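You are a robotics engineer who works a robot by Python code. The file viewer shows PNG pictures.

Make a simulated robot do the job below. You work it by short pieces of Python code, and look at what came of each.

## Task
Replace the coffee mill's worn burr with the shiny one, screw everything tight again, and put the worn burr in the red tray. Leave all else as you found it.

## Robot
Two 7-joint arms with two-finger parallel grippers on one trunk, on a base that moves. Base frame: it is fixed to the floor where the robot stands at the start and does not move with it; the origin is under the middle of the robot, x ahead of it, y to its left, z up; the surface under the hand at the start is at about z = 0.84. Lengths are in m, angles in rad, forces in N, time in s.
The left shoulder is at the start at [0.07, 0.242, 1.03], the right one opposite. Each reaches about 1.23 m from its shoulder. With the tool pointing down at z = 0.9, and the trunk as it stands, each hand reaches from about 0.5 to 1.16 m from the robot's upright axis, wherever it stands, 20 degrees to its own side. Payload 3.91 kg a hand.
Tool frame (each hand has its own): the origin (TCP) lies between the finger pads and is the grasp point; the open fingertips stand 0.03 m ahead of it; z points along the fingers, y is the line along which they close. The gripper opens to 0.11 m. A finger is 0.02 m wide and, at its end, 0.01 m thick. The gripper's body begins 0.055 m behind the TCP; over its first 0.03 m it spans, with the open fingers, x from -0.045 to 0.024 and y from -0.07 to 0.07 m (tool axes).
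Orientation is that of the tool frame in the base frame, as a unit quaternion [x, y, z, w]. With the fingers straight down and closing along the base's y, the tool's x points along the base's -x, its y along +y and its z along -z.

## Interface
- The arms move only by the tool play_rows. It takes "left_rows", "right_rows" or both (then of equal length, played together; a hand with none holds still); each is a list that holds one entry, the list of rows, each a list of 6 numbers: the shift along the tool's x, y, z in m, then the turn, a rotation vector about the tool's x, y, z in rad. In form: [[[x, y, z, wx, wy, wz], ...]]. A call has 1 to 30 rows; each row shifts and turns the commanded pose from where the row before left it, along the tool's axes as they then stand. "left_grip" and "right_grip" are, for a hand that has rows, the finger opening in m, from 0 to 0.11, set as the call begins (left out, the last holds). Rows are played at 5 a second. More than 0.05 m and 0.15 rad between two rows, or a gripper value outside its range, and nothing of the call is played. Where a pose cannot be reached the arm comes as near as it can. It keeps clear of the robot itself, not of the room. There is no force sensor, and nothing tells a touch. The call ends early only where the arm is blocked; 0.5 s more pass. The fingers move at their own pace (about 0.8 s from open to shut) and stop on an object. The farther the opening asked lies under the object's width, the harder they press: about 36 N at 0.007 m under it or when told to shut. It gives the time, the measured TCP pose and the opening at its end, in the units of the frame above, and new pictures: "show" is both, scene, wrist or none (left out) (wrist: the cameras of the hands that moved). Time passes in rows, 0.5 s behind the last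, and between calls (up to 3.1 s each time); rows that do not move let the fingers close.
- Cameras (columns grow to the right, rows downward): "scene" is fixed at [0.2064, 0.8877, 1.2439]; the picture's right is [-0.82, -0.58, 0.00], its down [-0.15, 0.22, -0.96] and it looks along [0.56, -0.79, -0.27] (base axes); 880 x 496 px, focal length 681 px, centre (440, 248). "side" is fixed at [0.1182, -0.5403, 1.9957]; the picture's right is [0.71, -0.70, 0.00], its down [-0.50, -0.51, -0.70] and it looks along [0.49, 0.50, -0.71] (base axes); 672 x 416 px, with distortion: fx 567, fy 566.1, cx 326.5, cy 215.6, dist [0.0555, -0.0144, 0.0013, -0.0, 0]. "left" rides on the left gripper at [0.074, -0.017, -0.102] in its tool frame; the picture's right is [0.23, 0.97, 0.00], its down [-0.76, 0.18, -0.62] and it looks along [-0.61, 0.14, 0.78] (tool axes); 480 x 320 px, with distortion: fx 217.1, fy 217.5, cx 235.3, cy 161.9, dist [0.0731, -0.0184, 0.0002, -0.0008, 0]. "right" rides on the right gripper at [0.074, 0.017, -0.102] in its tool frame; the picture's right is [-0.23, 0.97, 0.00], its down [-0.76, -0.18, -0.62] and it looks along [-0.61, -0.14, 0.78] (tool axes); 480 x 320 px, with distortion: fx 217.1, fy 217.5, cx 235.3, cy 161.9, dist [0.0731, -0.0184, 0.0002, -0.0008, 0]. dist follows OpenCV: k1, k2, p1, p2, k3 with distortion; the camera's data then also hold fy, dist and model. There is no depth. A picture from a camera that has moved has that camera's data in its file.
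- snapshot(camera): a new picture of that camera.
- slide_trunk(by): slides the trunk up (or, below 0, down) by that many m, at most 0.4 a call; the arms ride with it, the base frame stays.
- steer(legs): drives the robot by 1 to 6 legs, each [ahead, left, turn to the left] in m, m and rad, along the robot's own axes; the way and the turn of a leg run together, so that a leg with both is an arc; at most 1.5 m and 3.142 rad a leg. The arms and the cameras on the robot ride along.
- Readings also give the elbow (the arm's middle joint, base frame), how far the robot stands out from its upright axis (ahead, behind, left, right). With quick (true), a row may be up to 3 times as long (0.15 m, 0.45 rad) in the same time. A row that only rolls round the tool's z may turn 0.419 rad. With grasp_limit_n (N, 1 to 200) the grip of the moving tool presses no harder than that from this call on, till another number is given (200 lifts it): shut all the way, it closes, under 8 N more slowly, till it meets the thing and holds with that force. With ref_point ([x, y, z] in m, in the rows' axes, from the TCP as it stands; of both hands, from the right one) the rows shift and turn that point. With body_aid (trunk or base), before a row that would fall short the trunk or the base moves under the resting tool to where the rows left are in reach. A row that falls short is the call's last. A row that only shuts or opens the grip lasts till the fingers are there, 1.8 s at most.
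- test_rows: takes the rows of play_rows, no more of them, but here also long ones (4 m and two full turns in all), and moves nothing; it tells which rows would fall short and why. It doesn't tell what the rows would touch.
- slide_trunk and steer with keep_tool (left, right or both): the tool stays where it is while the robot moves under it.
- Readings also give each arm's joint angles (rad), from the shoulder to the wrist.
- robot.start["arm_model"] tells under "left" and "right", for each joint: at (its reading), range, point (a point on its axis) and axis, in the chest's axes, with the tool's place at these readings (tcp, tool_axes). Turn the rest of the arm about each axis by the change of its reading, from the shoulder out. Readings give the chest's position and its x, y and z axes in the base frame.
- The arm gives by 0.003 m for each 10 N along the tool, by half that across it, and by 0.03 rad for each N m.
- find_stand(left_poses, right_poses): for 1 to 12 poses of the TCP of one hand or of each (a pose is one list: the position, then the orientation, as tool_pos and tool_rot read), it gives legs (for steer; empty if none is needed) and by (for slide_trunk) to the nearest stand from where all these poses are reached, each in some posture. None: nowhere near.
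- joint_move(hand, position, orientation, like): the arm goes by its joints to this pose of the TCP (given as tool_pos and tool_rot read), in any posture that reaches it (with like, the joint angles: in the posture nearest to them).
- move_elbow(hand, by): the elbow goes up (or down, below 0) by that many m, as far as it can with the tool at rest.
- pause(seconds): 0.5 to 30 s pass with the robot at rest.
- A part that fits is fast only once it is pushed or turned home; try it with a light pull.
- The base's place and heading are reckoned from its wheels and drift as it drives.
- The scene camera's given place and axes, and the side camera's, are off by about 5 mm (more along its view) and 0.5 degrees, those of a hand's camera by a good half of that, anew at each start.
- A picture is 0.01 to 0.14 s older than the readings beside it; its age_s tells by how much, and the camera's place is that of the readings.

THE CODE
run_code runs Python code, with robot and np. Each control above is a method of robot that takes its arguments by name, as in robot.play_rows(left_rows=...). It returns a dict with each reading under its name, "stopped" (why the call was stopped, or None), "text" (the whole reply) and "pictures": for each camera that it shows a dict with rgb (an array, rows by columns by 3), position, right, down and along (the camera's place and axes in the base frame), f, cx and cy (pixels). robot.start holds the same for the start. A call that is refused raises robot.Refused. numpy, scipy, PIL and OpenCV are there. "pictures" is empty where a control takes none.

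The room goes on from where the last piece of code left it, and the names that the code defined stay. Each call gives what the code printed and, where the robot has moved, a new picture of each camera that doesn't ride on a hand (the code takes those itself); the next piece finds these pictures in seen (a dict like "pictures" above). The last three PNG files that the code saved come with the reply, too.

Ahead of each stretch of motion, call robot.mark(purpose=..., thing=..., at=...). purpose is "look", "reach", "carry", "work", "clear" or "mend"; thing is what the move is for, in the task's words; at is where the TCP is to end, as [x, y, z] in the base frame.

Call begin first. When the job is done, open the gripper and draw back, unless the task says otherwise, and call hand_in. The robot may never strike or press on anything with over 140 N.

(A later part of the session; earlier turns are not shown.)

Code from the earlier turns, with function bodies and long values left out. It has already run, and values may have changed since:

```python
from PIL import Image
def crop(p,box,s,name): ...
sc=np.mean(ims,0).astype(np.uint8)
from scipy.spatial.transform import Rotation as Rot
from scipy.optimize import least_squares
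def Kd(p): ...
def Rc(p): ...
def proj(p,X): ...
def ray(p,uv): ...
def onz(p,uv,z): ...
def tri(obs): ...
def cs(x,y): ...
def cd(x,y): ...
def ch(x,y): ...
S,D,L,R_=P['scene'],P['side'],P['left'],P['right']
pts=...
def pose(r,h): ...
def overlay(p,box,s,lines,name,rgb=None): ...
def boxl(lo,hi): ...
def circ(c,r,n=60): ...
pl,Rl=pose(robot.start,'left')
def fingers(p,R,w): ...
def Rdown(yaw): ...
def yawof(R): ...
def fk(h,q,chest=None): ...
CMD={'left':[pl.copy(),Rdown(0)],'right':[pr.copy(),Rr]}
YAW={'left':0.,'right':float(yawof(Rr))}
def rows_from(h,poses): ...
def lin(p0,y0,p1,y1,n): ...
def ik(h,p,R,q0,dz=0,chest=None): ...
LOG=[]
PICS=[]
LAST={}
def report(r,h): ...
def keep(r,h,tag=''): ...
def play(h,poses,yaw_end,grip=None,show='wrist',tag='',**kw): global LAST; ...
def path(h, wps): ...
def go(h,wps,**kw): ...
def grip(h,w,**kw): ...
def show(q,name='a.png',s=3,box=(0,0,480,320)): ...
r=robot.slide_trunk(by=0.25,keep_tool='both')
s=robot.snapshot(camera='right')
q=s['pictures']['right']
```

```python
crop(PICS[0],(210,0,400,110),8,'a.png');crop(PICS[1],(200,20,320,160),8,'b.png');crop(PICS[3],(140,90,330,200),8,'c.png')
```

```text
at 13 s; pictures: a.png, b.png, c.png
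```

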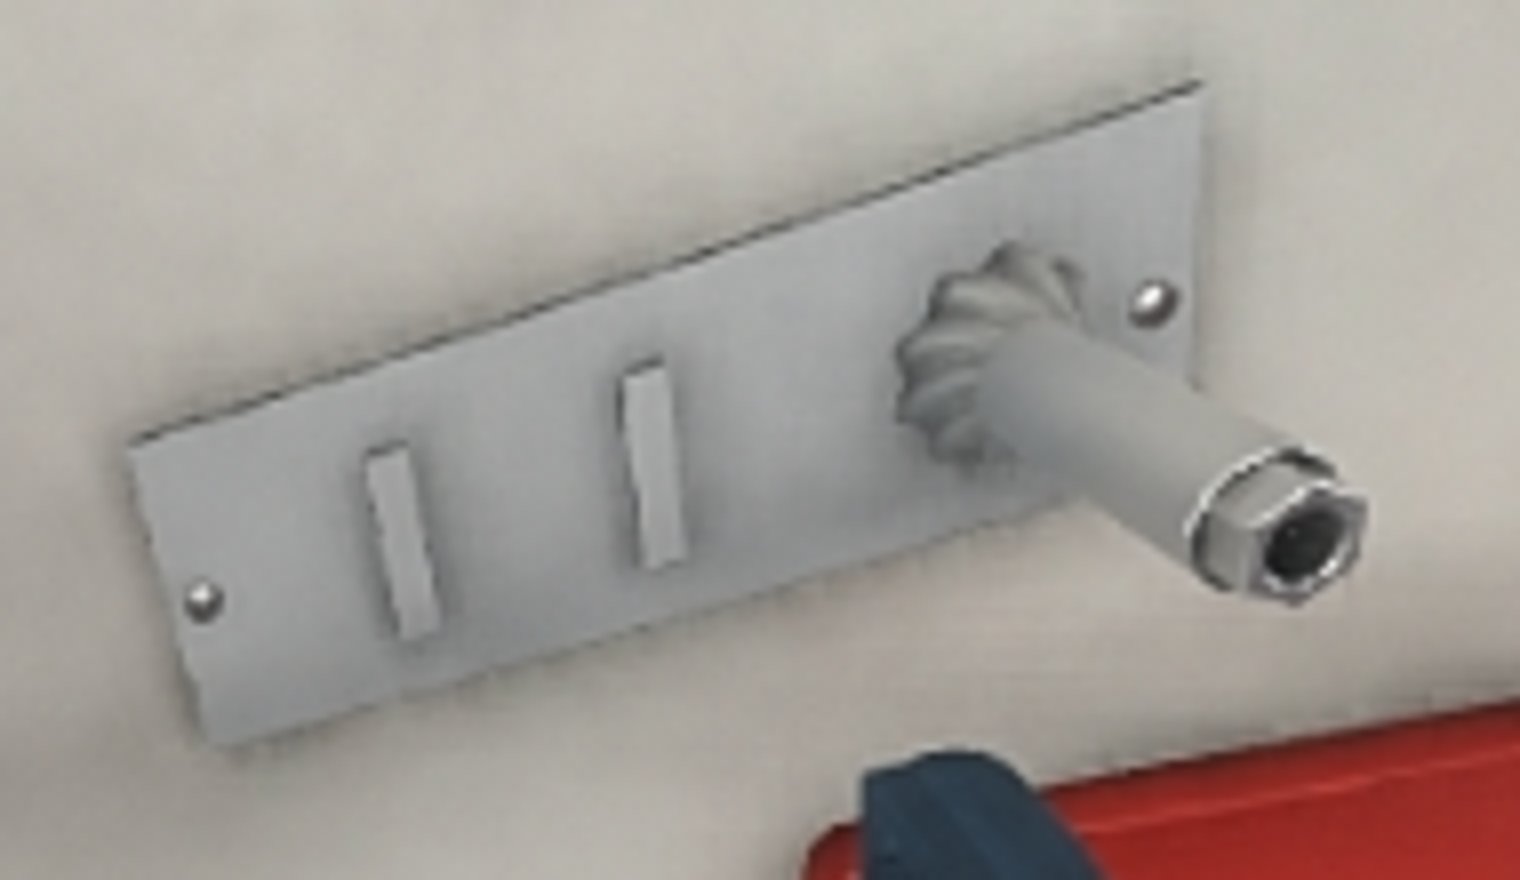

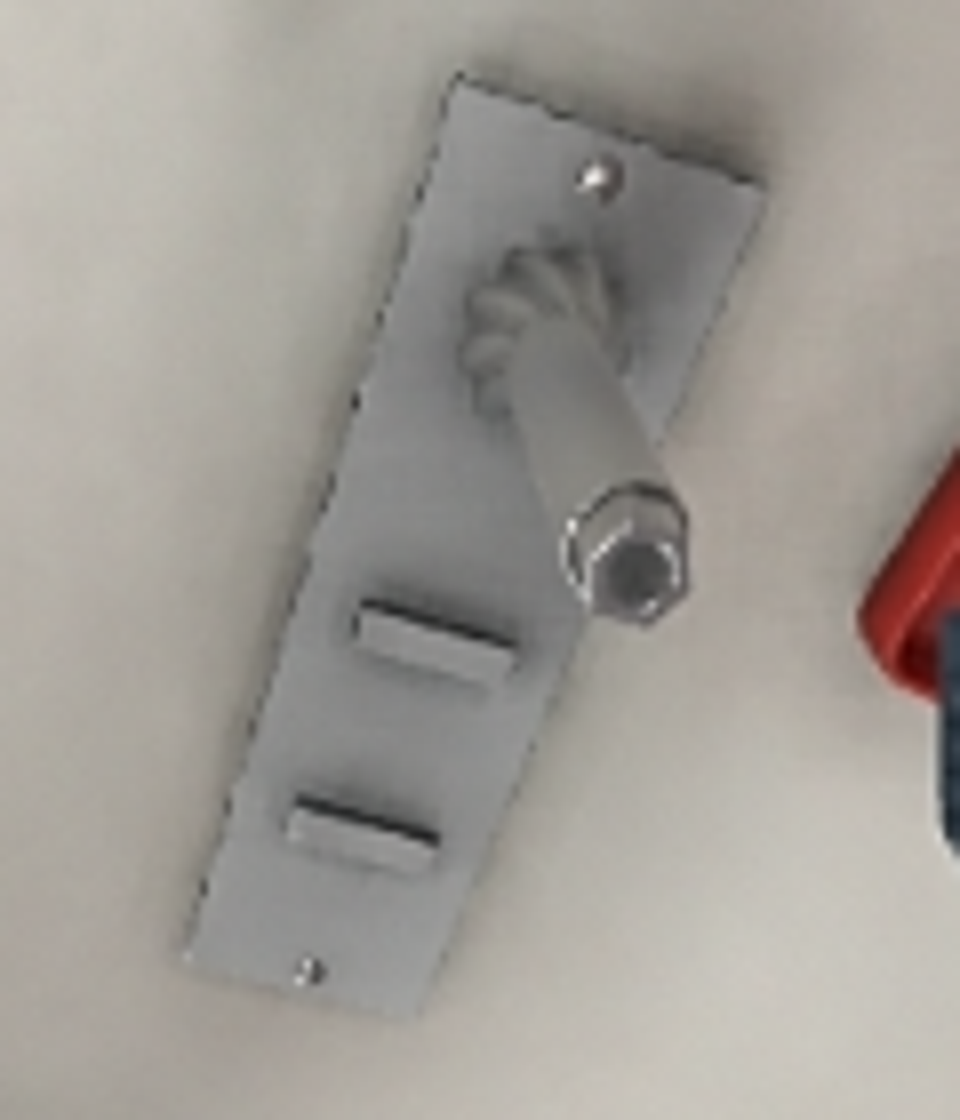

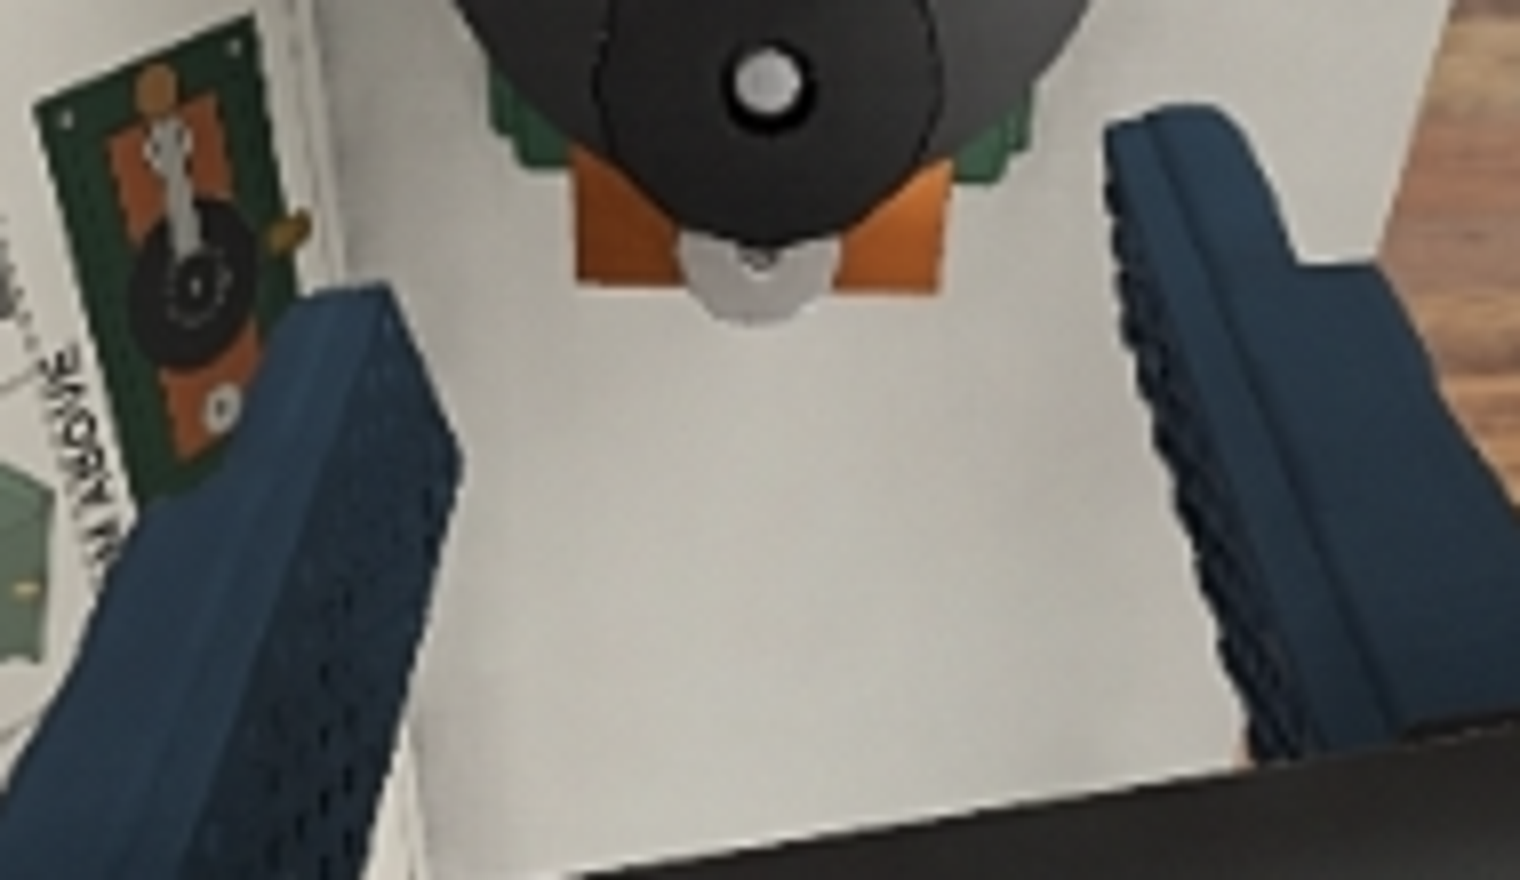

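```python
def cc(x0,y0,s): return lambda x,y: np.array([x0+x/s-.5,y0+y/s-.5])
c0=cc(210,0,8);c1=cc(200,20,8);c2=cc(120,0,7);c3=cc(170,0,8);c3b=cc(140,90,8);f3=cc(0,0,3)
L['tp'],L['tR']=pl,Rl;L['h']='left'
VIEWS={'S':S,'D':D,'L':L}
OBS=[] # (view, point name, uv, sigma)
def ob(v,n,uv,s=0.4): OBS.append((v,n,np.array(uv,float),s))
for k,v in pts.items():
    if k=='handle': continue
    for p,uv in v:
        if p is R_: continue
        ob('S' if p is S else 'D' if p is D else 'L',k,uv,0.6)
ob(0,'hs1',c0(1154,303));ob(0,'hs2',c0(203,603));ob(0,'burrtop',c0(1307,545))
ob(1,'hs1',c1(600,178));ob(1,'hs2',c1(311,972));ob(1,'burrtop',c1(638,573))
ob(0,'hc1',c0(1203,88));ob(1,'hc1',c1(456,76));ob('D','hc1',cd(838,672),.7)
ob(0,'hc2',c0(128,448));ob(1,'hc2',c1(184,962));ob('D','hc2',cd(1300,1006),.7);ob('S','hc2',cs(910,637),.7)
ob(2,'spindle',c2(488,851),.25);ob(3,'spindle',c3(528,800),.25)
ob(2,'knobtop',c2(486,857),.25);ob(3,'knobtop',c3(529,809),.25)
ob(2,'nutL',c2(172,592));ob(3,'nutL',c3(519,972),.6);ob(2,'nutR',c2(987,563));ob('D','nutR',cd(553,455),.6)
ob(2,'screwBL',c2(148,155));ob('S','screwBL',cs(138,1165),.6);ob(2,'screwBR',c2(1087,115));ob('D','screwBR',cd(690,627),.6)
ob(2,'plateBL',c2(50,361));ob(3,'plateBL',c3(336,1003));ob('S','plateBL',cs(240,695),.7)
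ob(2,'plateBR',c2(1081,324));ob('D','plateBR',cd(642,457),.7)
ob(2,'plateFL',c2(171,733));ob(3,'plateFL',c3(701,1013))
# finger corners in right camera (tool frame): (uv, sx, sy, w)
FOB=[(c3b(388,284),1,-1,.06),(c3b(463,455),-1,-1,.06),(c3b(1104,125),1,1,.06),(f3(466,398),1,-1,.11),(f3(499,461),-1,-1,.11),(c0(861,773),1,1,.11),(f3(952,370),-1,1,.11)]
def view(v): return VIEWS[v] if isinstance(v,str) else PICS[v]
CAL={k:np.zeros(6) for k in ['S','D','left','right']}
def corr(p,key=None,cal=None,dp=None):
    cal=cal or CAL
    key=key or p.get('h') or ('S' if p['f']>600 else 'D')
    d=cal[key];q=dict(p);R=Rc(p)
    pos=np.array(p['position'])+R.T@d[:3]; R=Rot.from_rotvec(d[3:]).as_matrix()@R
    if dp is not None:
        Q=Rot.from_rotvec(dp[3:]).as_matrix();pos=p['tp']+dp[:3]+Q@(pos-p['tp']);R=R@Q.T
    q['position']=pos;q['right'],q['down'],q['along']=R;return q
PT={}
def BA(verbose=True,sp=0.0004,sr=0.0015):
    global CAL
    names=sorted({o[1] for o in OBS});hv=sorted({o[0] for o in OBS if not isinstance(o[0],str)})
    for n in names:
        if n not in PT: PT[n]=tri([(corr(view(o[0])),o[2]) for o in OBS if o[1]==n])[0]
    keys=list(CAL)
    x0=np.r_[np.concatenate([CAL[k] for k in keys]),np.concatenate([PT[n] for n in names]),np.zeros(6*len(hv)),0.01,0.03,0]
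    def un(x):
        cal={k:x[6*i:6*i+6] for i,k in enumerate(keys)};o=24
        pt={n:x[o+3*i:o+3*i+3] for i,n in enumerate(names)};o+=3*len(names)
        dp={v:x[o+6*i:o+6*i+6] for i,v in enumerate(hv)}
        return cal,pt,dp,x[-3:]
    def f(x):
        cal,pt,dp,fg=un(x);res=[];cam={}
        for v,n,uv,s in OBS:
            if v not in cam: cam[v]=corr(view(v),cal=cal,dp=dp.get(v))
            res.append((proj(cam[v],pt[n])[0]-uv)/s)
        c=corr(PICS[3],cal=cal)
        for uv,sx,sy,w in FOB:
            res.append((proj(c,PICS[3]['tp']+PICS[3]['tR'].apply([sx*fg[0],sy*(w/2+fg[2]),fg[1]]))[0]-uv)/0.5)
        res.append((fg-[.01,.03,0])/[.001,.0007,.0005])
        for k in keys: res.append(cal[k]/(np.r_[[.005,.005,.008],[.009]*3]*(1 if k in 'SD' else .55)))
        for v in hv: res.append(dp[v]/np.r_[[sp]*3,[sr]*3])
        return np.concatenate(res)
    so=least_squares(f,x0,x_scale=1e-3,loss='soft_l1',f_scale=2)
    cal,pt,dp,fg=un(so.x);CAL=cal;PT.update(pt)
    cov=np.linalg.inv(so.jac.T@so.jac);sd_=np.sqrt(np.diag(cov))
    if verbose:
        print('cost',so.cost,'fg',fg)
        for i,k in enumerate(keys):print(k,cal[k],sd_[6*i:6*i+6])
        for i,n in enumerate(names):print(n,pt[n],np.round(sd_[24+3*i:27+3*i]*1e3,1))
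        for v in hv:print(v,dp[v])
        rr=so.fun[:2*len(OBS)].reshape(-1,2)
        for o,e in zip(OBS,rr):
            if np.abs(e).max()>1.5:print('  big',o[0],o[1],e)
        print(so.fun[2*len(OBS):2*len(OBS)+2*len(FOB)])
    return dp
BA()
```

```text
cost 12.425863887515513 fg [0.0093 0.0301 0.0004]
S [ 0.0019  0.0007 -0.001   0.0047 -0.0035  0.0032] [0.0027 0.0036 0.0055 0.0035 0.0026 0.0043]
D [-0.0002  0.0004 -0.      0.0053 -0.0029  0.0018] [0.0043 0.0044 0.0043 0.0034 0.0032 0.0032]
left [-0.0017  0.0021 -0.002   0.0035  0.0004  0.0004] [0.0021 0.0019 0.0033 0.0045 0.0041 0.0041]
right [-0.0004  0.0004 -0.0006 -0.0014  0.0013 -0.0034] [0.0004 0.0006 0.0011 0.0023 0.0022 0.0021]
burrtop [ 0.8083 -0.1039  0.9842] [0.7 0.6 1.5]
hc1 [ 0.7719 -0.066   0.8439] [0.8 0.8 2.5]
hc2 [ 0.7822 -0.2845  0.8468] [0.9 1.  2.4]
hs1 [ 0.8067 -0.072   0.8468] [0.9 0.8 2.5]
hs2 [ 0.817  -0.2759  0.8472] [0.9 1.  2.4]
knobtop [0.6888 0.092  1.0829] [0.4 0.5 1.2]
nutL [0.6852 0.164  0.9799] [0.6 0.8 1.5]
nutR [0.6921 0.0198 0.9803] [0.7 0.6 2.1]
plateBL [0.7173 0.1819 0.9614] [0.6 0.9 1.7]
plateBR [0.7257 0.005  0.9628] [0.7 0.7 2.5]
plateFL [0.6514 0.1786 0.9625] [0.6 0.8 1.5]
plateFR [0.6613 0.0026 0.9628] [1.1 1.4 1.7]
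screwBL [0.7341 0.1974 0.8479] [0.8 1.1 2. ]
screwBR [ 0.744  -0.0096  0.8483] [0.8 0.8 2.9]
screwFL [0.634  0.1914 0.8471] [1.2 1.4 2.2]
screwFR [ 0.6432 -0.0151  0.8483] [1.1 1.3 2. ]
spindle [0.6889 0.0918 1.0814] [0.4 0.5 1.3]
0 [ 0.0001  0.      0.0001  0.0001 -0.0007  0.    ]
1 [-0.0001 -0.     -0.      0.0001  0.0007 -0.0004]
2 [ 0.0003 -0.0002 -0.0002 -0.0002 -0.0006 -0.0002]
3 [-0.0003  0.0003  0.0001  0.0001  0.0006  0.0001]
  big D plateFL [-1.6485 -0.1359]
[ 0.4689 -0.2499  0.3152  0.8717 -1.4231  0.5047 -1.1593 -0.2032  0.0648
 -0.0848  0.0588  0.0283  0.4247 -0.9359]
at 13 s; pictures: none, as the robot has not moved
```

```python
AX=np.array([0.6888,0.0919])
def ring(z,r,c=None): return circ([*(AX if c is None else c),z],r)
Sc=corr(S)
def zat(p,uv,c):
    # height and signed lateral offset where the ray passes the vertical line at c
    v=ray(p,uv);o=np.array(p['position']);d=np.array(c)-o[:2];t=d@v[:2]/(v[:2]@v[:2]);X=o+t*v
    return round(X[2],4),round(np.cross(np.r_[v[:2]/np.linalg.norm(v[:2]),0],np.r_[X[:2]-c,0])[2],4)
crop(sc,(445,168,525,258),14,'a.png')
M_=[(1.083,.017),(1.071,.017),(1.065,.016),(1.061,.016),(1.046,.0165),(1.042,.017),(1.034,.017),(1.021,.0195),(1.021,.0435),(1.017,.0435)]
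overlay(Sc,(445,168,525,258),14,[ring(*m) for m in M_],'b.png',sc)
overlay(corr(PICS[2]),(150,30,270,150),9,[ring(*m) for m in M_],'c.png')
```

```text
at 13 s; pictures: a.png, b.png, c.png
```

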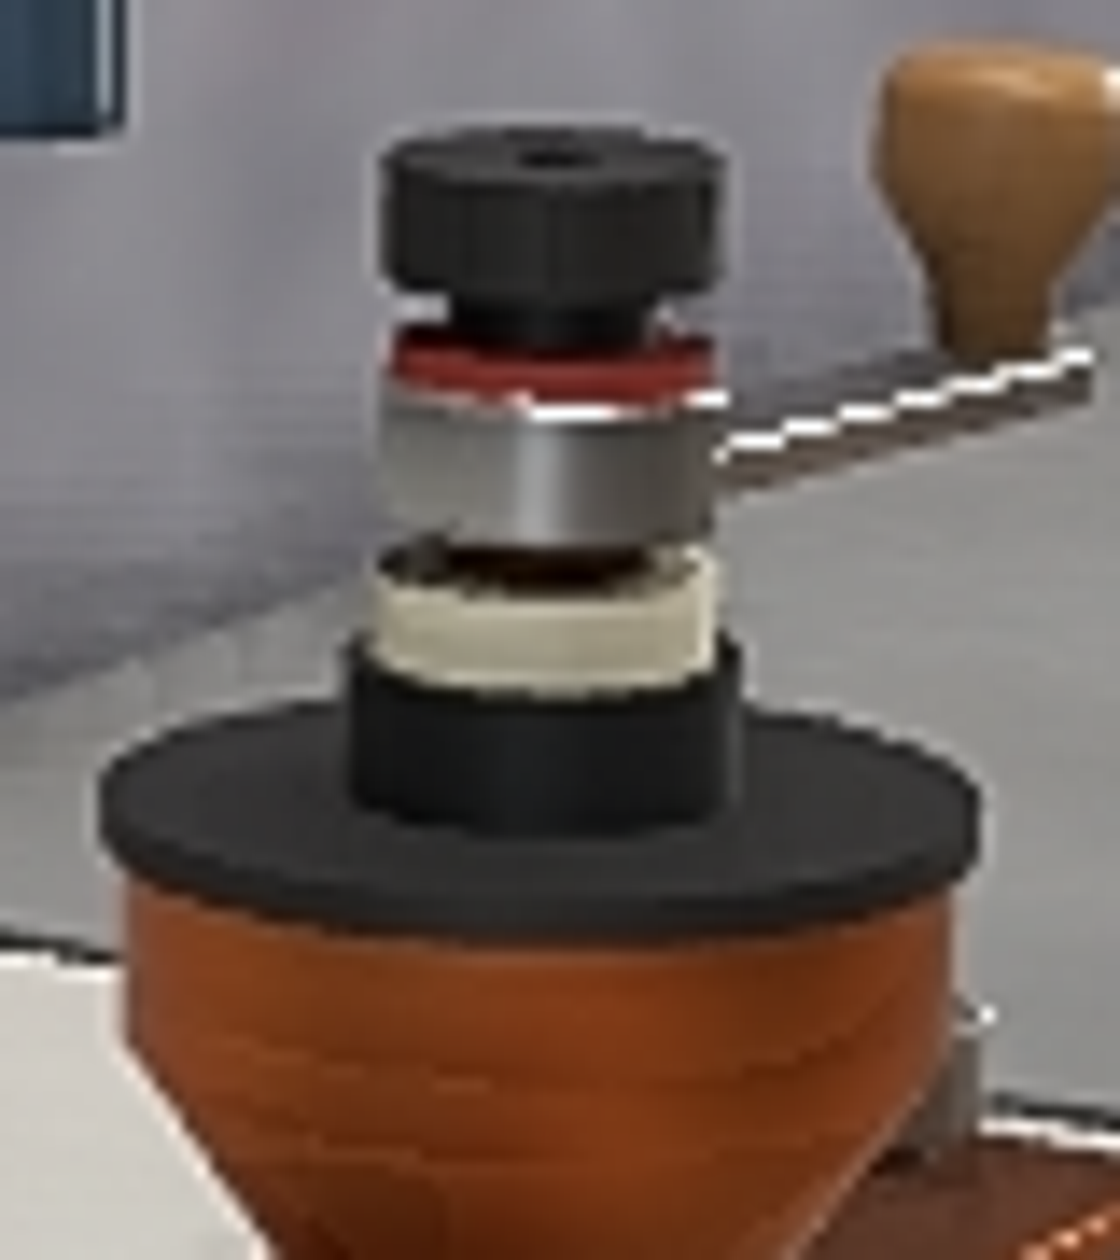

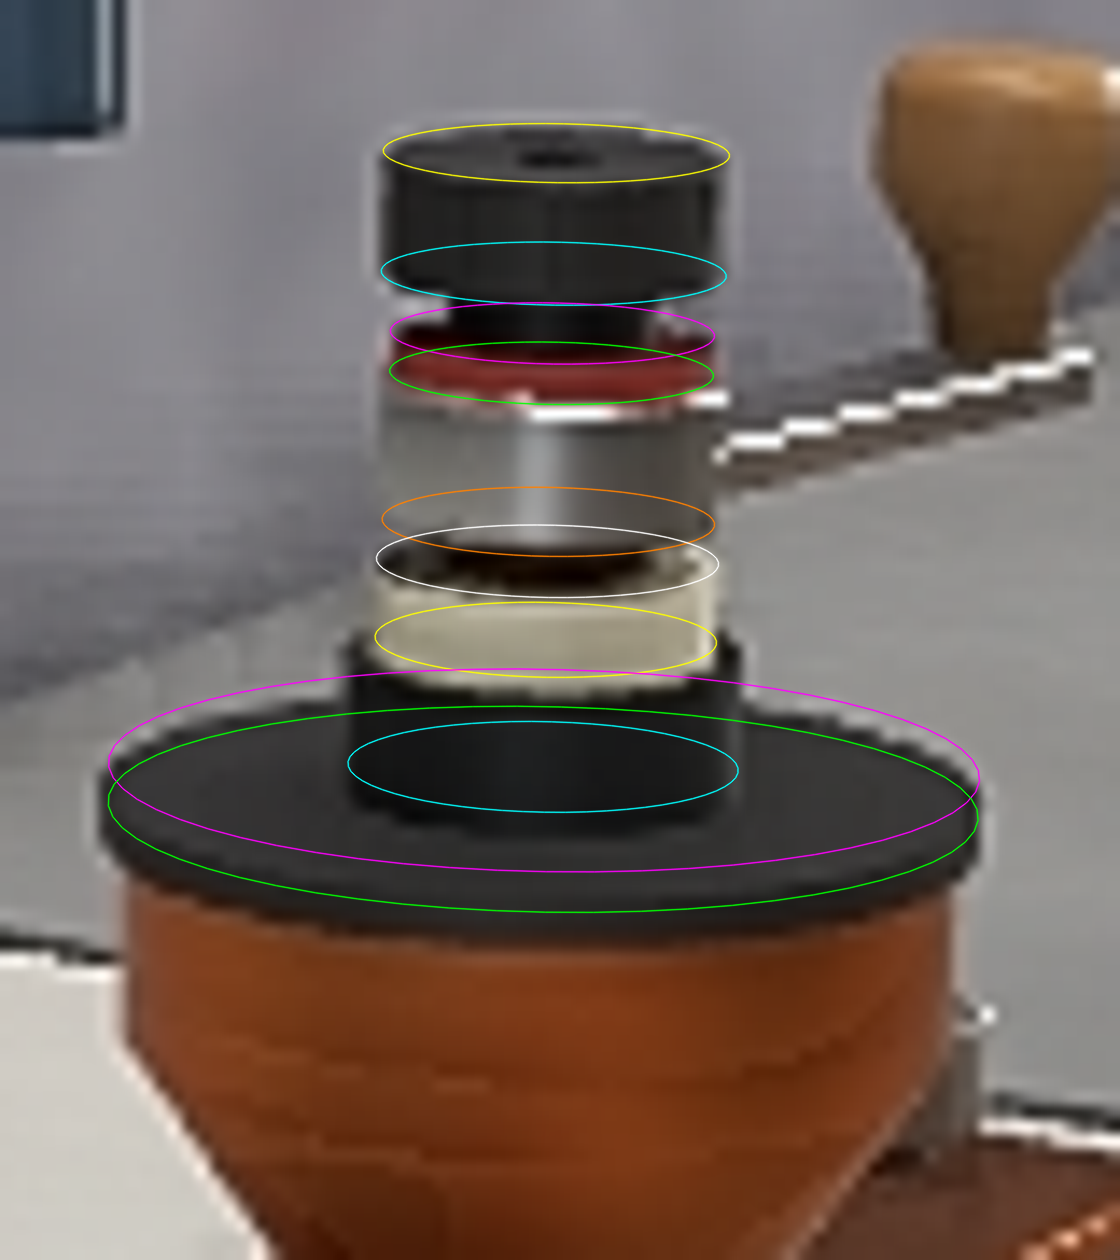

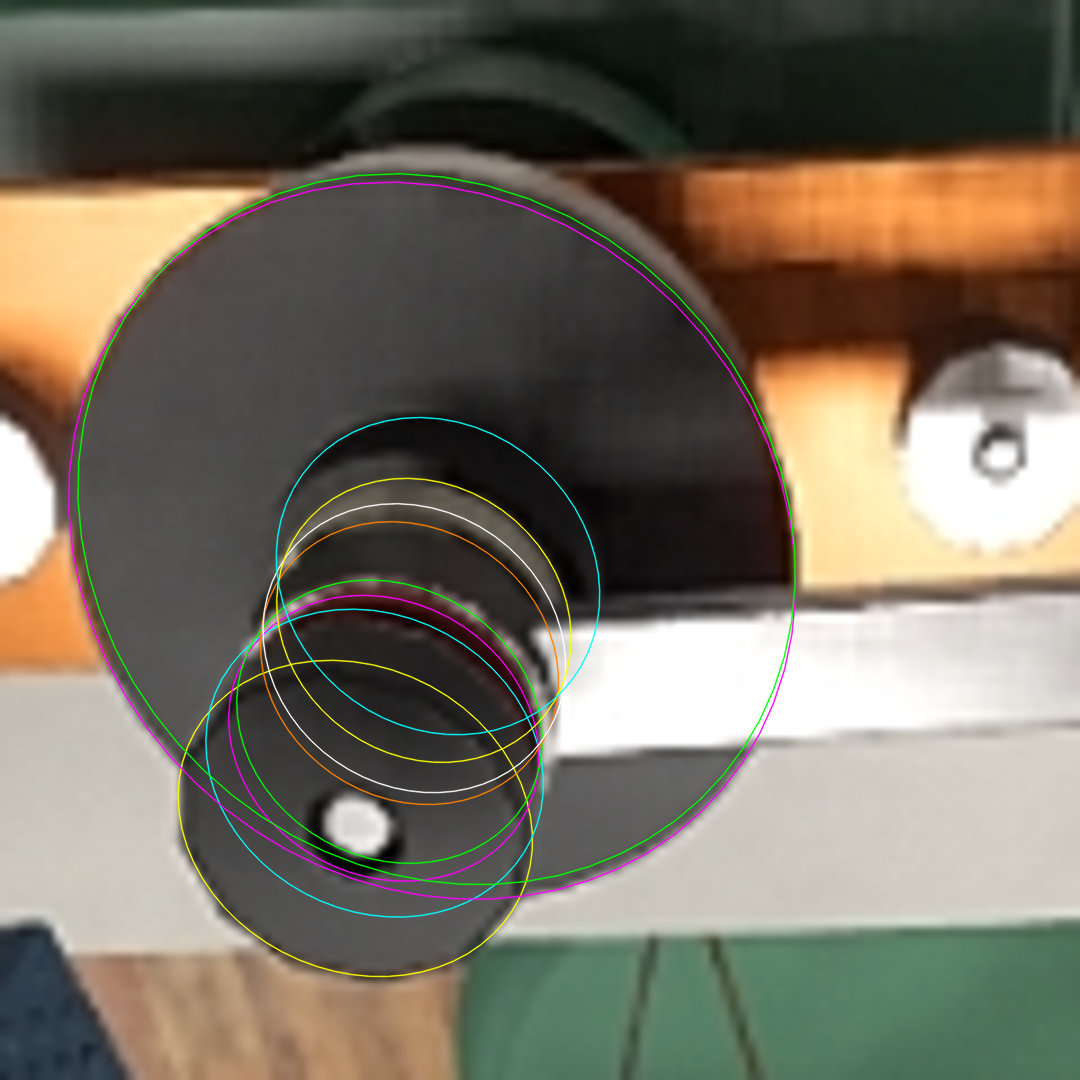

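```python
robot.mark(purpose='reach',thing='black top nut of the mill',at=[*AX,1.099])
go('right',[((*AX,1.122),None,0.012),((*AX,1.099),None,0.008)],grip=0.05,show='both',tag='knob_pre')
q=PICS[-1]
overlay(corr(q),(150,50,330,200),6,[ring(1.0827,.0168),ring(1.0827,.004)]+fingers(q['tp'],q['tR'],q['w']),'a.png')
crop(q['scene'],(420,130,560,260),8,'b.png')
```

```text
t=14.0 right pos [0.6879 0.0928 1.0995] err_mm [-0.9  0.9  0.5] yawcmd -4.400 roterr [-0.001 -0.004  0.001] w 0.0501 j7 2.726 stop None
pic 4 knob_pre
at 14 s; pictures: scene, side, a.png, b.png
```

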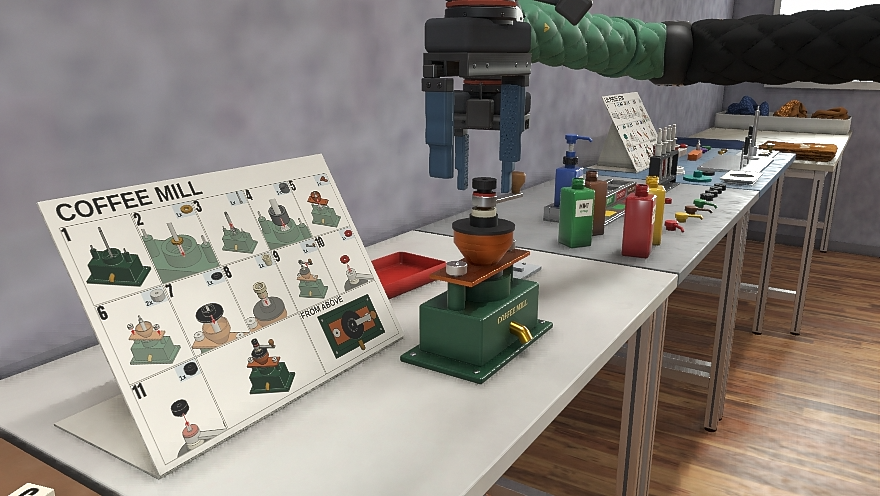

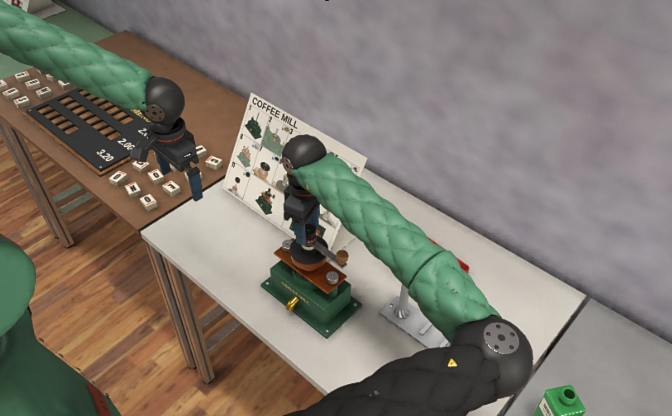

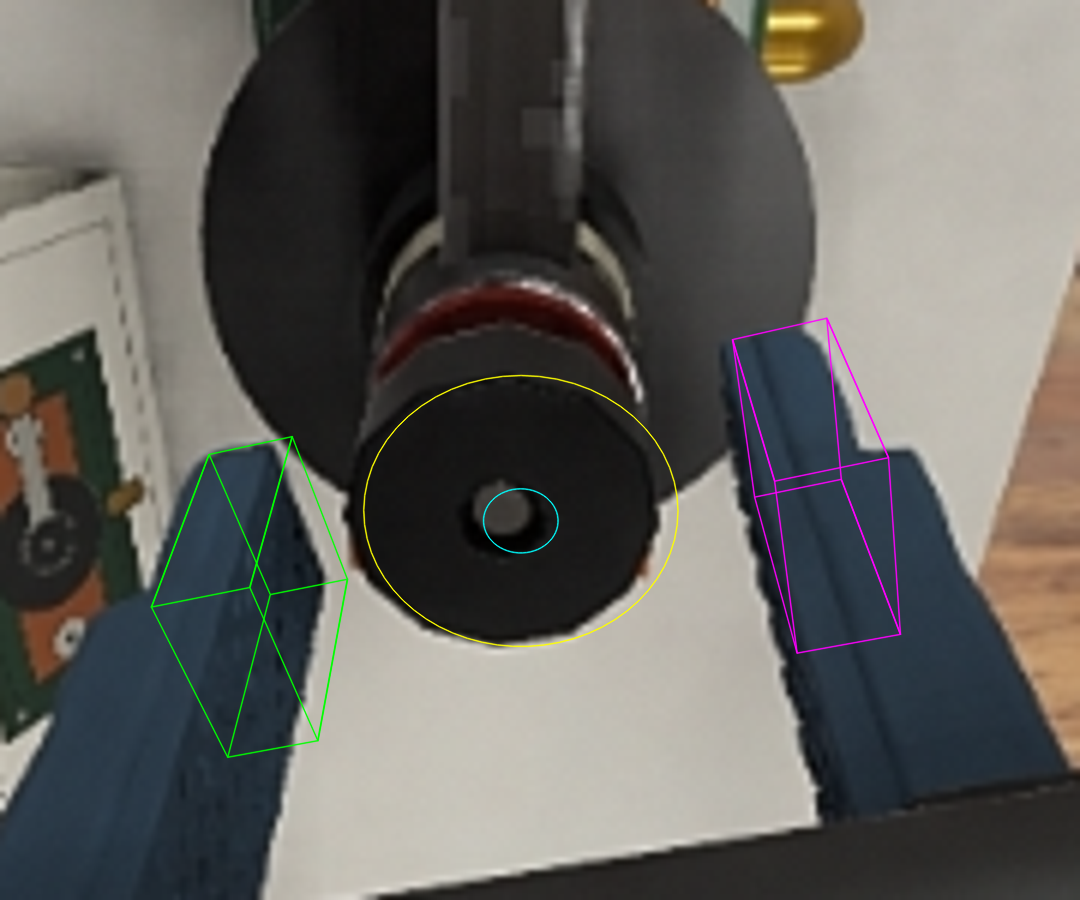

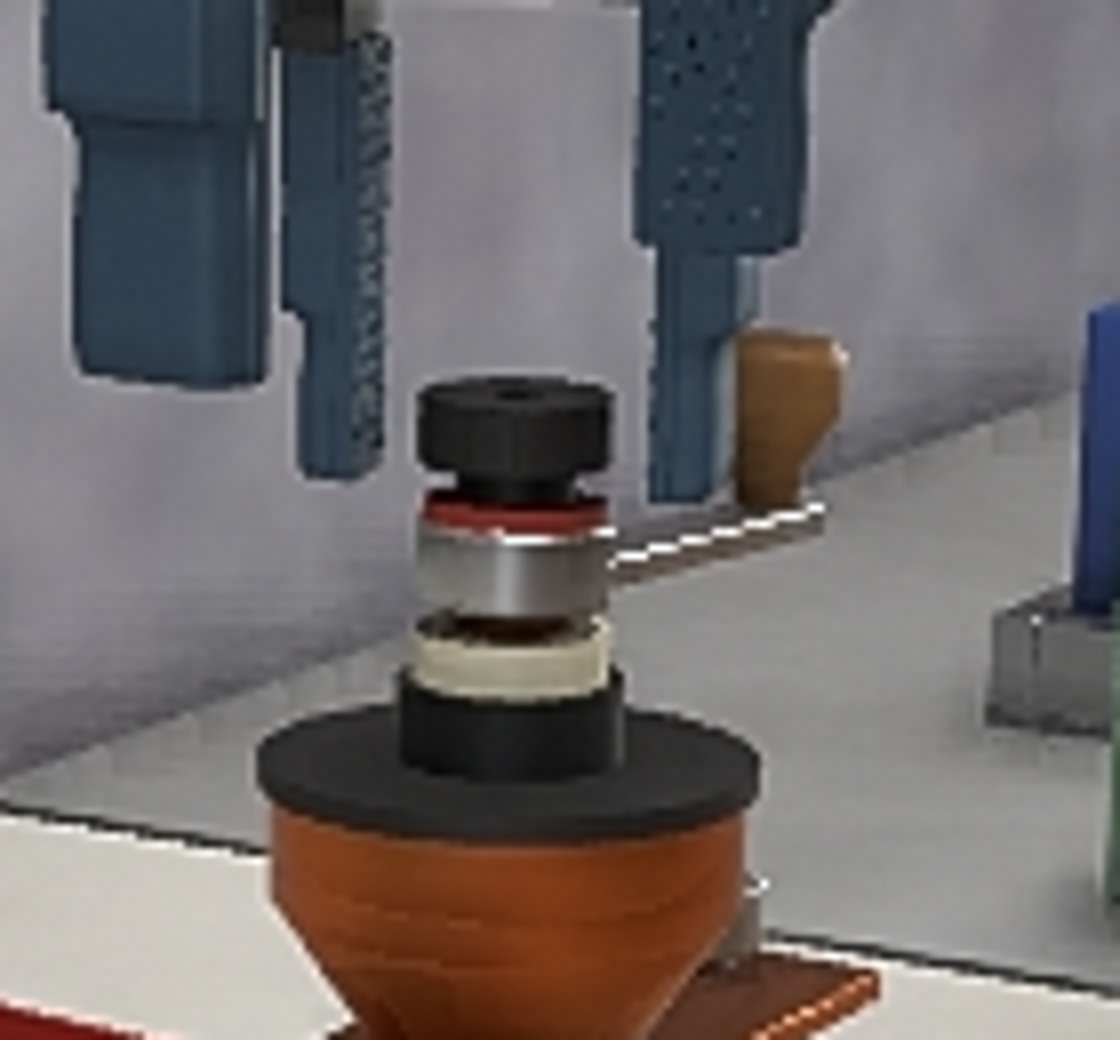

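```python
for q in PICS:
    Ri=q['tR'].inv()
    print(q['tag'],Ri.apply(q['position']-q['tp']),Ri.apply(q['right']),Ri.apply(q['along']),q['tR'].as_quat())
print(LAST['text'])
s=robot.snapshot(camera='right')['pictures']['right'];print({k:v for k,v in s.items() if k!='rgb'});print({k:v for k,v in PICS[-1].items() if k not in('rgb','scene')})
crop(s,(150,50,330,200),6,'a.png')
```

```text
start [ 0.0725  0.0182 -0.1016] [-0.223   0.9748 -0.0005] [-0.608  -0.1387  0.7818] [ 0.001  1.    -0.001 -0.002]
A [ 0.0742  0.019  -0.102 ] [-0.2247  0.9743  0.0004] [-0.6083 -0.1407  0.7811] [0.4782 0.8783 0.001  0.001 ]
B [ 0.0744  0.0169 -0.1022] [-0.2268  0.974   0.0013] [-0.6081 -0.1425  0.7809] [0.9929 0.119  0.002  0.001 ]
C [ 0.0734  0.0183 -0.1021] [-0.2285  0.9736 -0.0003] [-0.6081 -0.1426  0.7809] [ 0.8081 -0.5891  0.004  -0.002 ]
knob_pre [ 0.0731  0.0168 -0.1023] [-0.2296  0.9733  0.0039] [-0.6052 -0.1459  0.7826] [ 0.8089 -0.5879  0.002  -0.001 ]
clock: 14.0
left_tool_pos: [0.5445, 0.3408, 1.1752]
left_tool_rot: [0.0, 1.0, -0.001, -0.001]
left_width: 0.1099
left_joint angles: [-0.34, 2.239, 0.318, 2.327, 1.99, -1.087, 0.878]
left_elbow: [0.2161, 0.6609, 1.5893]
right_tool_pos: [0.6879, 0.0928, 1.0995]
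right_tool_rot: [0.809, -0.588, 0.002, -0.001]
right_width: 0.0501
right_joint angles: [1.524, 0.367, -1.48, 1.838, -1.609, 1.649, 2.726]
right_elbow: [0.5871, -0.4037, 1.2542]
right joints allow a turn about the tool's z of: [0.349, -5.585]
trunk travel left (down, up): [-0.72, 0.22]
robot x, y, heading: [0.0007, -0.0005, 0.002]
stands out: [0.748, 0.27, 0.763, 0.471]
chest position: [0.0121, 0.0031, 1.2761]
chest axes: [[1.0, 0.0, -0.0087], [0.0, 1.0, -0.0026], [0.0087, 0.0026, 1.0]]
{'position': array([0.694 , 0.0181, 1.2019]), 'right': array([-0.9966, -0.082 , -0.0082]), 'down': array([-0.0694,  0.7802,  0.6217]), 'along': array([-0.0446,  0.6201, -0.7833]), 'f': 217.1, 'cx': 235.3, 'cy': 161.9, 'fy': 217.5, 'dist': array([ 0.0731, -0.0184,  0.0002, -0.0008,  0.    ]), 'model': 'radial', 'age_s': 0.025}
{'position': array([0.694 , 0.0181, 1.2019]), 'right': array([-0.9966, -0.082 , -0.0082]), 'down': array([-0.0694,  0.7802,  0.6217]), 'along': array([-0.0446,  0.6201, -0.7833]), 'f': 217.1, 'cx': 235.3, 'cy': 161.9, 'fy': 217.5, 'dist': array([ 0.0731, -0.0184,  0.0002, -0.0008,  0.    ]), 'model': 'radial', 'age_s': 0.025, 'tp': array([0.6879, 0.0928, 1.0995]), 'tR': Rotation.from_matrix(array([[ 0.3087, -0.9512,  0.0044],
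                            [-0.9512, -0.3087, -0.0007],
                            [ 0.0021, -0.004 , -1.    ]])), 'w': 0.0501, 'h': 'right', 'tag': 'knob_pre', 'cmd': (array([0.6888, 0.0919, 1.099 ]), -4.4)}
at 14 s; pictures: a.png
```

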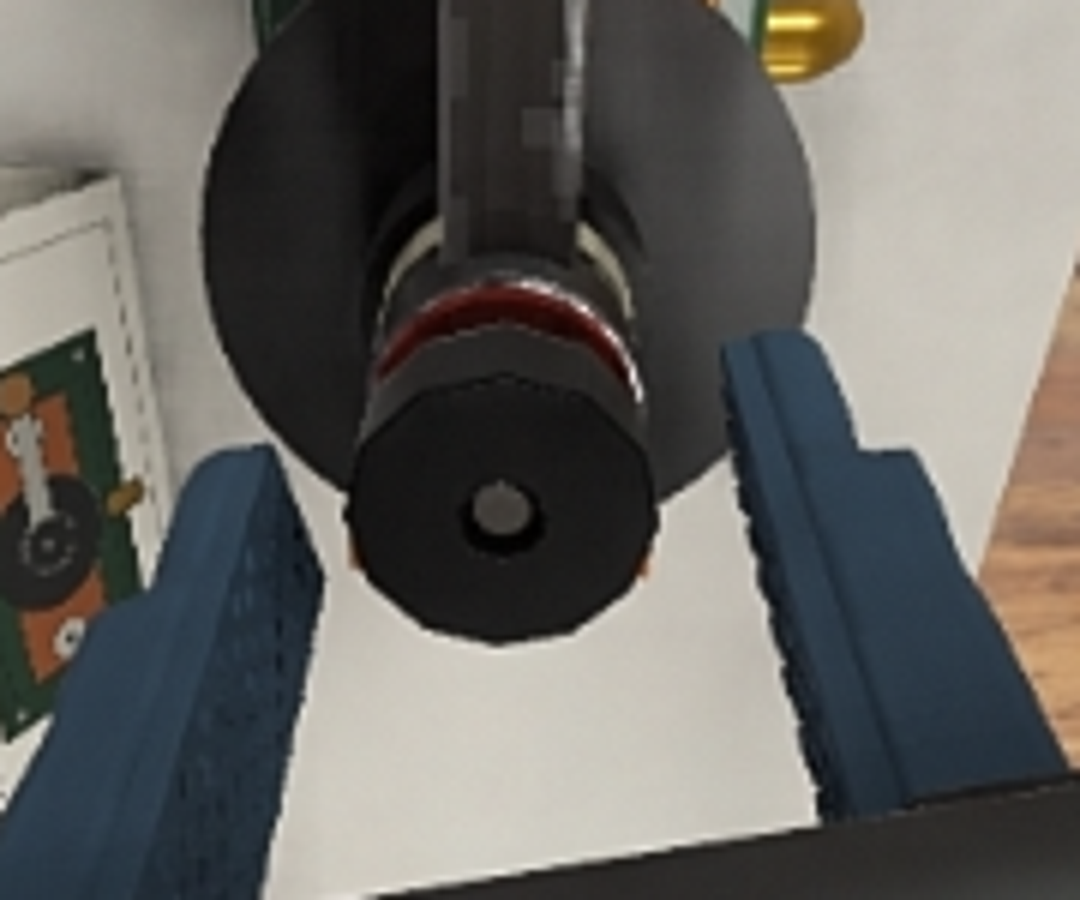

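```python
def mountR(sg):
    rt=np.array([-0.2265*sg,0.974,0.]);al=np.array([-0.6078,-0.1413*sg,0.7814]);al-=rt*(al@rt)/(rt@rt)
    rt/=np.linalg.norm(rt);al/=np.linalg.norm(al);return np.array([rt,np.cross(al,rt),al])
MNT={'right':(np.array([0.0738,0.0172,-0.102]),mountR(1)),'left':(np.array([0.0738,-0.0172,-0.102]),mountR(-1))}
def setpose(q,tp,tR):
    mp,mR=MNT[q['h']];q['tp'],q['tR']=tp,tR
    q['position']=tp+tR.apply(mp);q['right'],q['down'],q['along']=tR.apply(mR);return q
def fuse(q):
    if 'raw' in q: return q
    q['raw']=(q['tp'],q['tR'],q['position'],Rc(q));mp,mR=MNT[q['h']]
    R2=Rot.from_matrix(Rc(q).T@mR);tR=Rot.concatenate([R2,q['tR']]).mean()
    tp=(q['tp']+np.array(q['position'])-tR.apply(mp))/2
    return setpose(q,tp,tR)
for q in PICS: fuse(q);print(q['tag'],q['tp'],np.round((q['tp']-q['cmd'][0])*1e3,1))
fuse(L)
_keep=keep
def keep(r,h,tag=''):
    q=_keep(r,h,tag)
    if q is not None:
        fuse(q);print('   fused',q['tp'],'err',np.round((q['tp']-q['cmd'][0])*1e3,1),np.round((q['tR']*Rdown(q['cmd'][1]).inv()).as_rotvec(),3))
    return q
c4=cc(150,50,6)
ob(4,'spindle',c4(502,508),.25);ob(4,'knobtop',c4(503,519),.25)
FOB+=[(c4(270,444),1,-1,.05),(c4(325,578),-1,-1,.05),(c4(722,347),1,1,.05)]
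DP=BA(sp=0.0006)
```

```text
start [ 0.7676 -0.2635  1.1616] [ 0.6  0.6 -0.2]
A [ 0.7448 -0.0965  1.1584] [-0.2  3.5  3.4]
B [0.7047 0.0507 1.1526] [-0.3  0.7  2.6]
C [0.6883 0.0996 1.1408] [-1.7  1.6  0.8]
knob_pre [0.6881 0.0931 1.0996] [-0.7  1.2  0.6]
cost 12.96906928240903 fg [0.0095 0.0302 0.0008]
S [ 0.0016  0.0008 -0.0005  0.0035 -0.0042  0.0025] [0.0027 0.0037 0.0056 0.0036 0.0027 0.0043]
D [-0.      0.0005  0.0006  0.0051 -0.0031  0.0019] [0.0043 0.0044 0.0045 0.0034 0.0032 0.0032]
left [-0.0024  0.0017 -0.0028  0.003   0.0011  0.0004] [0.0021 0.0019 0.0033 0.0044 0.0041 0.0041]
right [ 0.0009  0.0007 -0.0019 -0.0004  0.003  -0.0036] [0.0004 0.0006 0.0011 0.0023 0.0023 0.002 ]
burrtop [ 0.8082 -0.1041  0.9856] [0.8 0.6 1.7]
hc1 [ 0.772  -0.0662  0.8451] [0.9 0.9 2.6]
hc2 [ 0.7817 -0.2848  0.8483] [0.9 1.1 2.5]
hs1 [ 0.8067 -0.0723  0.8479] [0.9 0.8 2.6]
hs2 [ 0.8165 -0.2762  0.8486] [1.  1.1 2.4]
knobtop [0.6887 0.0912 1.0837] [0.4 0.5 1.2]
nutL [0.6853 0.1633 0.9807] [0.6 0.9 1.6]
nutR [0.6922 0.019  0.9814] [0.8 0.7 2.2]
plateBL [0.7175 0.1812 0.9623] [0.6 1.  1.7]
plateBR [0.7257 0.0042 0.9639] [0.7 0.7 2.5]
plateFL [0.6514 0.178  0.9633] [0.6 0.9 1.6]
plateFR [0.6613 0.002  0.9637] [1.1 1.4 1.7]
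screwBL [0.7343 0.1968 0.8489] [0.8 1.2 2.1]
screwBR [ 0.7439 -0.0103  0.8497] [0.8 0.8 2.9]
screwFL [0.6342 0.1907 0.848 ] [1.2 1.4 2.2]
screwFR [ 0.6432 -0.0156  0.8493] [1.1 1.3 2.1]
spindle [0.6888 0.091  1.082 ] [0.4 0.6 1.2]
0 [ 0.0003 -0.      0.0001 -0.     -0.0005  0.0001]
1 [-0.0002 -0.     -0.      0.      0.0005 -0.0004]
2 [ 0.0003  0.0001 -0.0001  0.0001 -0.0004 -0.0002]
3 [ 0.     -0.     -0.0001 -0.      0.0003  0.0001]
4 [-0.0004  0.0001  0.0001  0.      0.     -0.    ]
  big D plateFL [-1.7207 -0.1272]
[ 0.0904 -0.1504 -0.0344  1.0652 -0.611   0.6014 -0.9371 -0.3288  0.2832
 -0.1014  0.2523  0.3833  0.5624 -0.4645  0.8228 -0.0724  0.1705 -0.397
 -0.6404 -0.3659]
at 14 s; pictures: none, as the robot has not moved
```

```python
def toolcam(h='right'):
    q=dict(PICS[0] if h=='right' else L);setpose(q,np.zeros(3),Rot.identity());return corr(q)
TC=toolcam()
x=onz(TC,c4(503,519),1.0996-1.0837);print('knob in tool',x, 'world offset',PICS[4]['tR'].apply([x[0],x[1],0]))
off=PICS[4]['tR'].apply([x[0],x[1],0])
AXC=AX+off[:2]  # commanded xy that centres the tool
print(AXC)
AX=np.array([0.6887,0.0911])
go('right',[((*AXC,1.099),None)],grip=0.040,show=None)
grip('right',0.0,show='both',tag='knob_grip')
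q=PICS[-1];show(q,'a.png',6,(150,50,330,200));print(LAST['text'])
```

```text
knob in tool [ 0.0022 -0.0002  0.0159] world offset [ 0.0009 -0.002   0.    ]
[0.6897 0.0899]
t=14.7 right pos [0.688  0.0911 1.0987] err_mm [-1.7  1.2 -0.3] yawcmd -4.400 roterr [-0.001 -0.004  0.001] w 0.0402 j7 2.723 stop None
t=15.5 right pos [0.6882 0.0907 1.098 ] err_mm [-1.5  0.8 -1. ] yawcmd -4.400 roterr [-0.005 -0.004  0.001] w 0.0319 j7 2.723 stop None
pic 5 knob_grip
   fused [0.6889 0.0912 1.0979] err [-0.8  1.3 -1.1] [-0.004 -0.004  0.   ]
clock: 15.5
left_tool_pos: [0.5447, 0.341, 1.175]
left_tool_rot: [0.0, 1.0, -0.001, -0.001]
left_width: 0.1099
left_joint angles: [-0.34, 2.238, 0.318, 2.327, 1.99, -1.087, 0.878]
left_elbow: [0.2161, 0.6609, 1.5893]
right_tool_pos: [0.6882, 0.0907, 1.098]
right_tool_rot: [0.809, -0.588, 0.003, 0.001]
right_width: 0.0319
right_joint angles: [1.524, 0.368, -1.482, 1.838, -1.607, 1.649, 2.723]
right_elbow: [0.5879, -0.4048, 1.2575]
right joints allow a turn about the tool's z of: [0.349, -5.585]
trunk travel left (down, up): [-0.72, 0.22]
robot x, y, heading: [0.0007, -0.0005, 0.002]
stands out: [0.749, 0.27, 0.764, 0.472]
chest position: [0.0122, 0.0032, 1.2761]
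chest axes: [[1.0, 0.0, -0.0088], [0.0, 1.0, -0.0028], [0.0088, 0.0028, 1.0]]
at 16 s; pictures: scene, side, a.png
```

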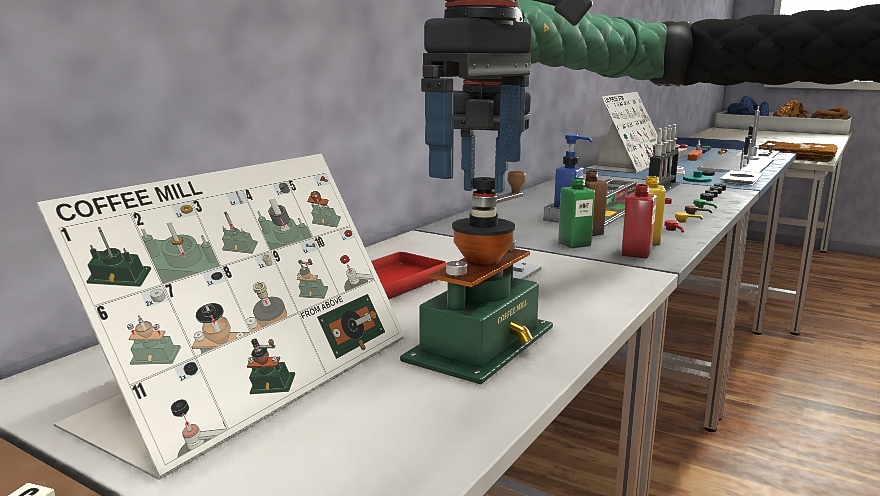

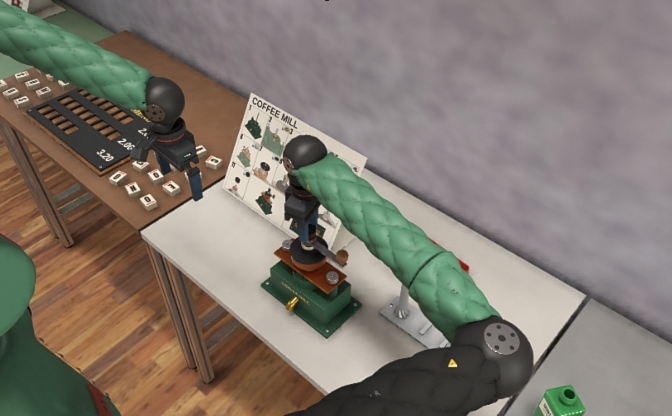

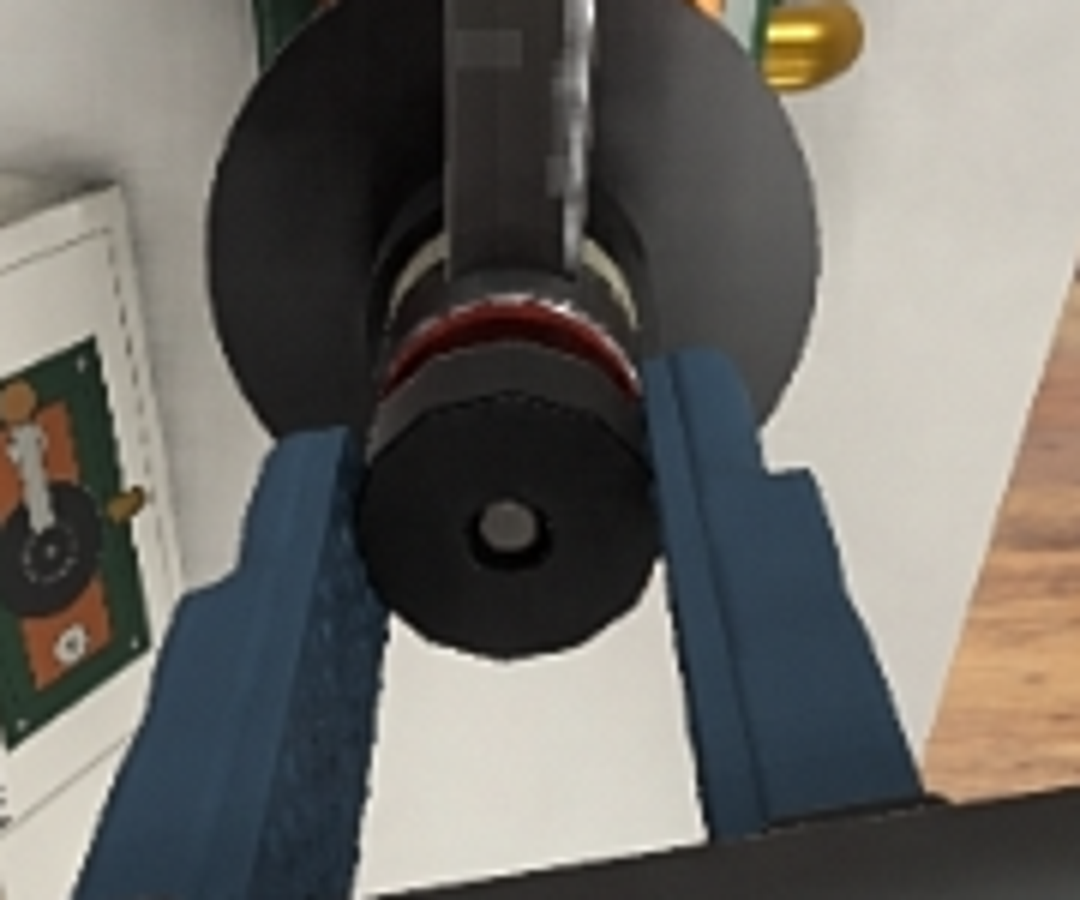

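```python
robot.mark(purpose='work',thing='unscrew the black top nut',at=[*AX,1.102])
go('right',[(None,-4.4+np.pi/2)],show='both',tag='k1')
go('right',[((*AXC,1.1),None),(None,-4.4+np.pi)],show='both',tag='k2')
def strip(ims,name):
    h=max(i.shape[0] for i in ims)
    Image.fromarray(np.hstack([np.pad(i,((0,h-i.shape[0]),(0,4),(0,0))) for i in ims])).save(name)
def zc(p,box,s): 
    im=Image.fromarray(p['rgb']).crop(box);return np.array(im.resize((int(im.width*s),int(im.height*s)),Image.BICUBIC))
strip([zc(q,(180,60,300,190),4) for q in PICS[-3:]],'a.png')
strip([zc(q['scene'],(455,160,515,230),8) for q in PICS[-3:]],'b.png')
```

```text
t=16.8 right pos [0.6879 0.0906 1.0995] err_mm [-1.8  0.7  0.5] yawcmd -2.829 roterr [ 0.005 -0.003 -0.001] w 0.0319 j7 1.152 stop None
pic 6 k1
   fused [0.6879 0.0899 1.0998] err [-1.8  0.   0.8] [ 0.004 -0.003 -0.002]
t=18.1 right pos [0.6887 0.0899 1.0989] err_mm [-1.   0.  -1.1] yawcmd -1.258 roterr [0.001 0.002 0.001] w 0.0319 j7 -0.424 stop None
pic 7 k2
   fused [0.689  0.0892 1.0995] err [-0.7 -0.7 -0.5] [0.003 0.002 0.002]
at 18 s; pictures: scene, side, a.png, b.png
```

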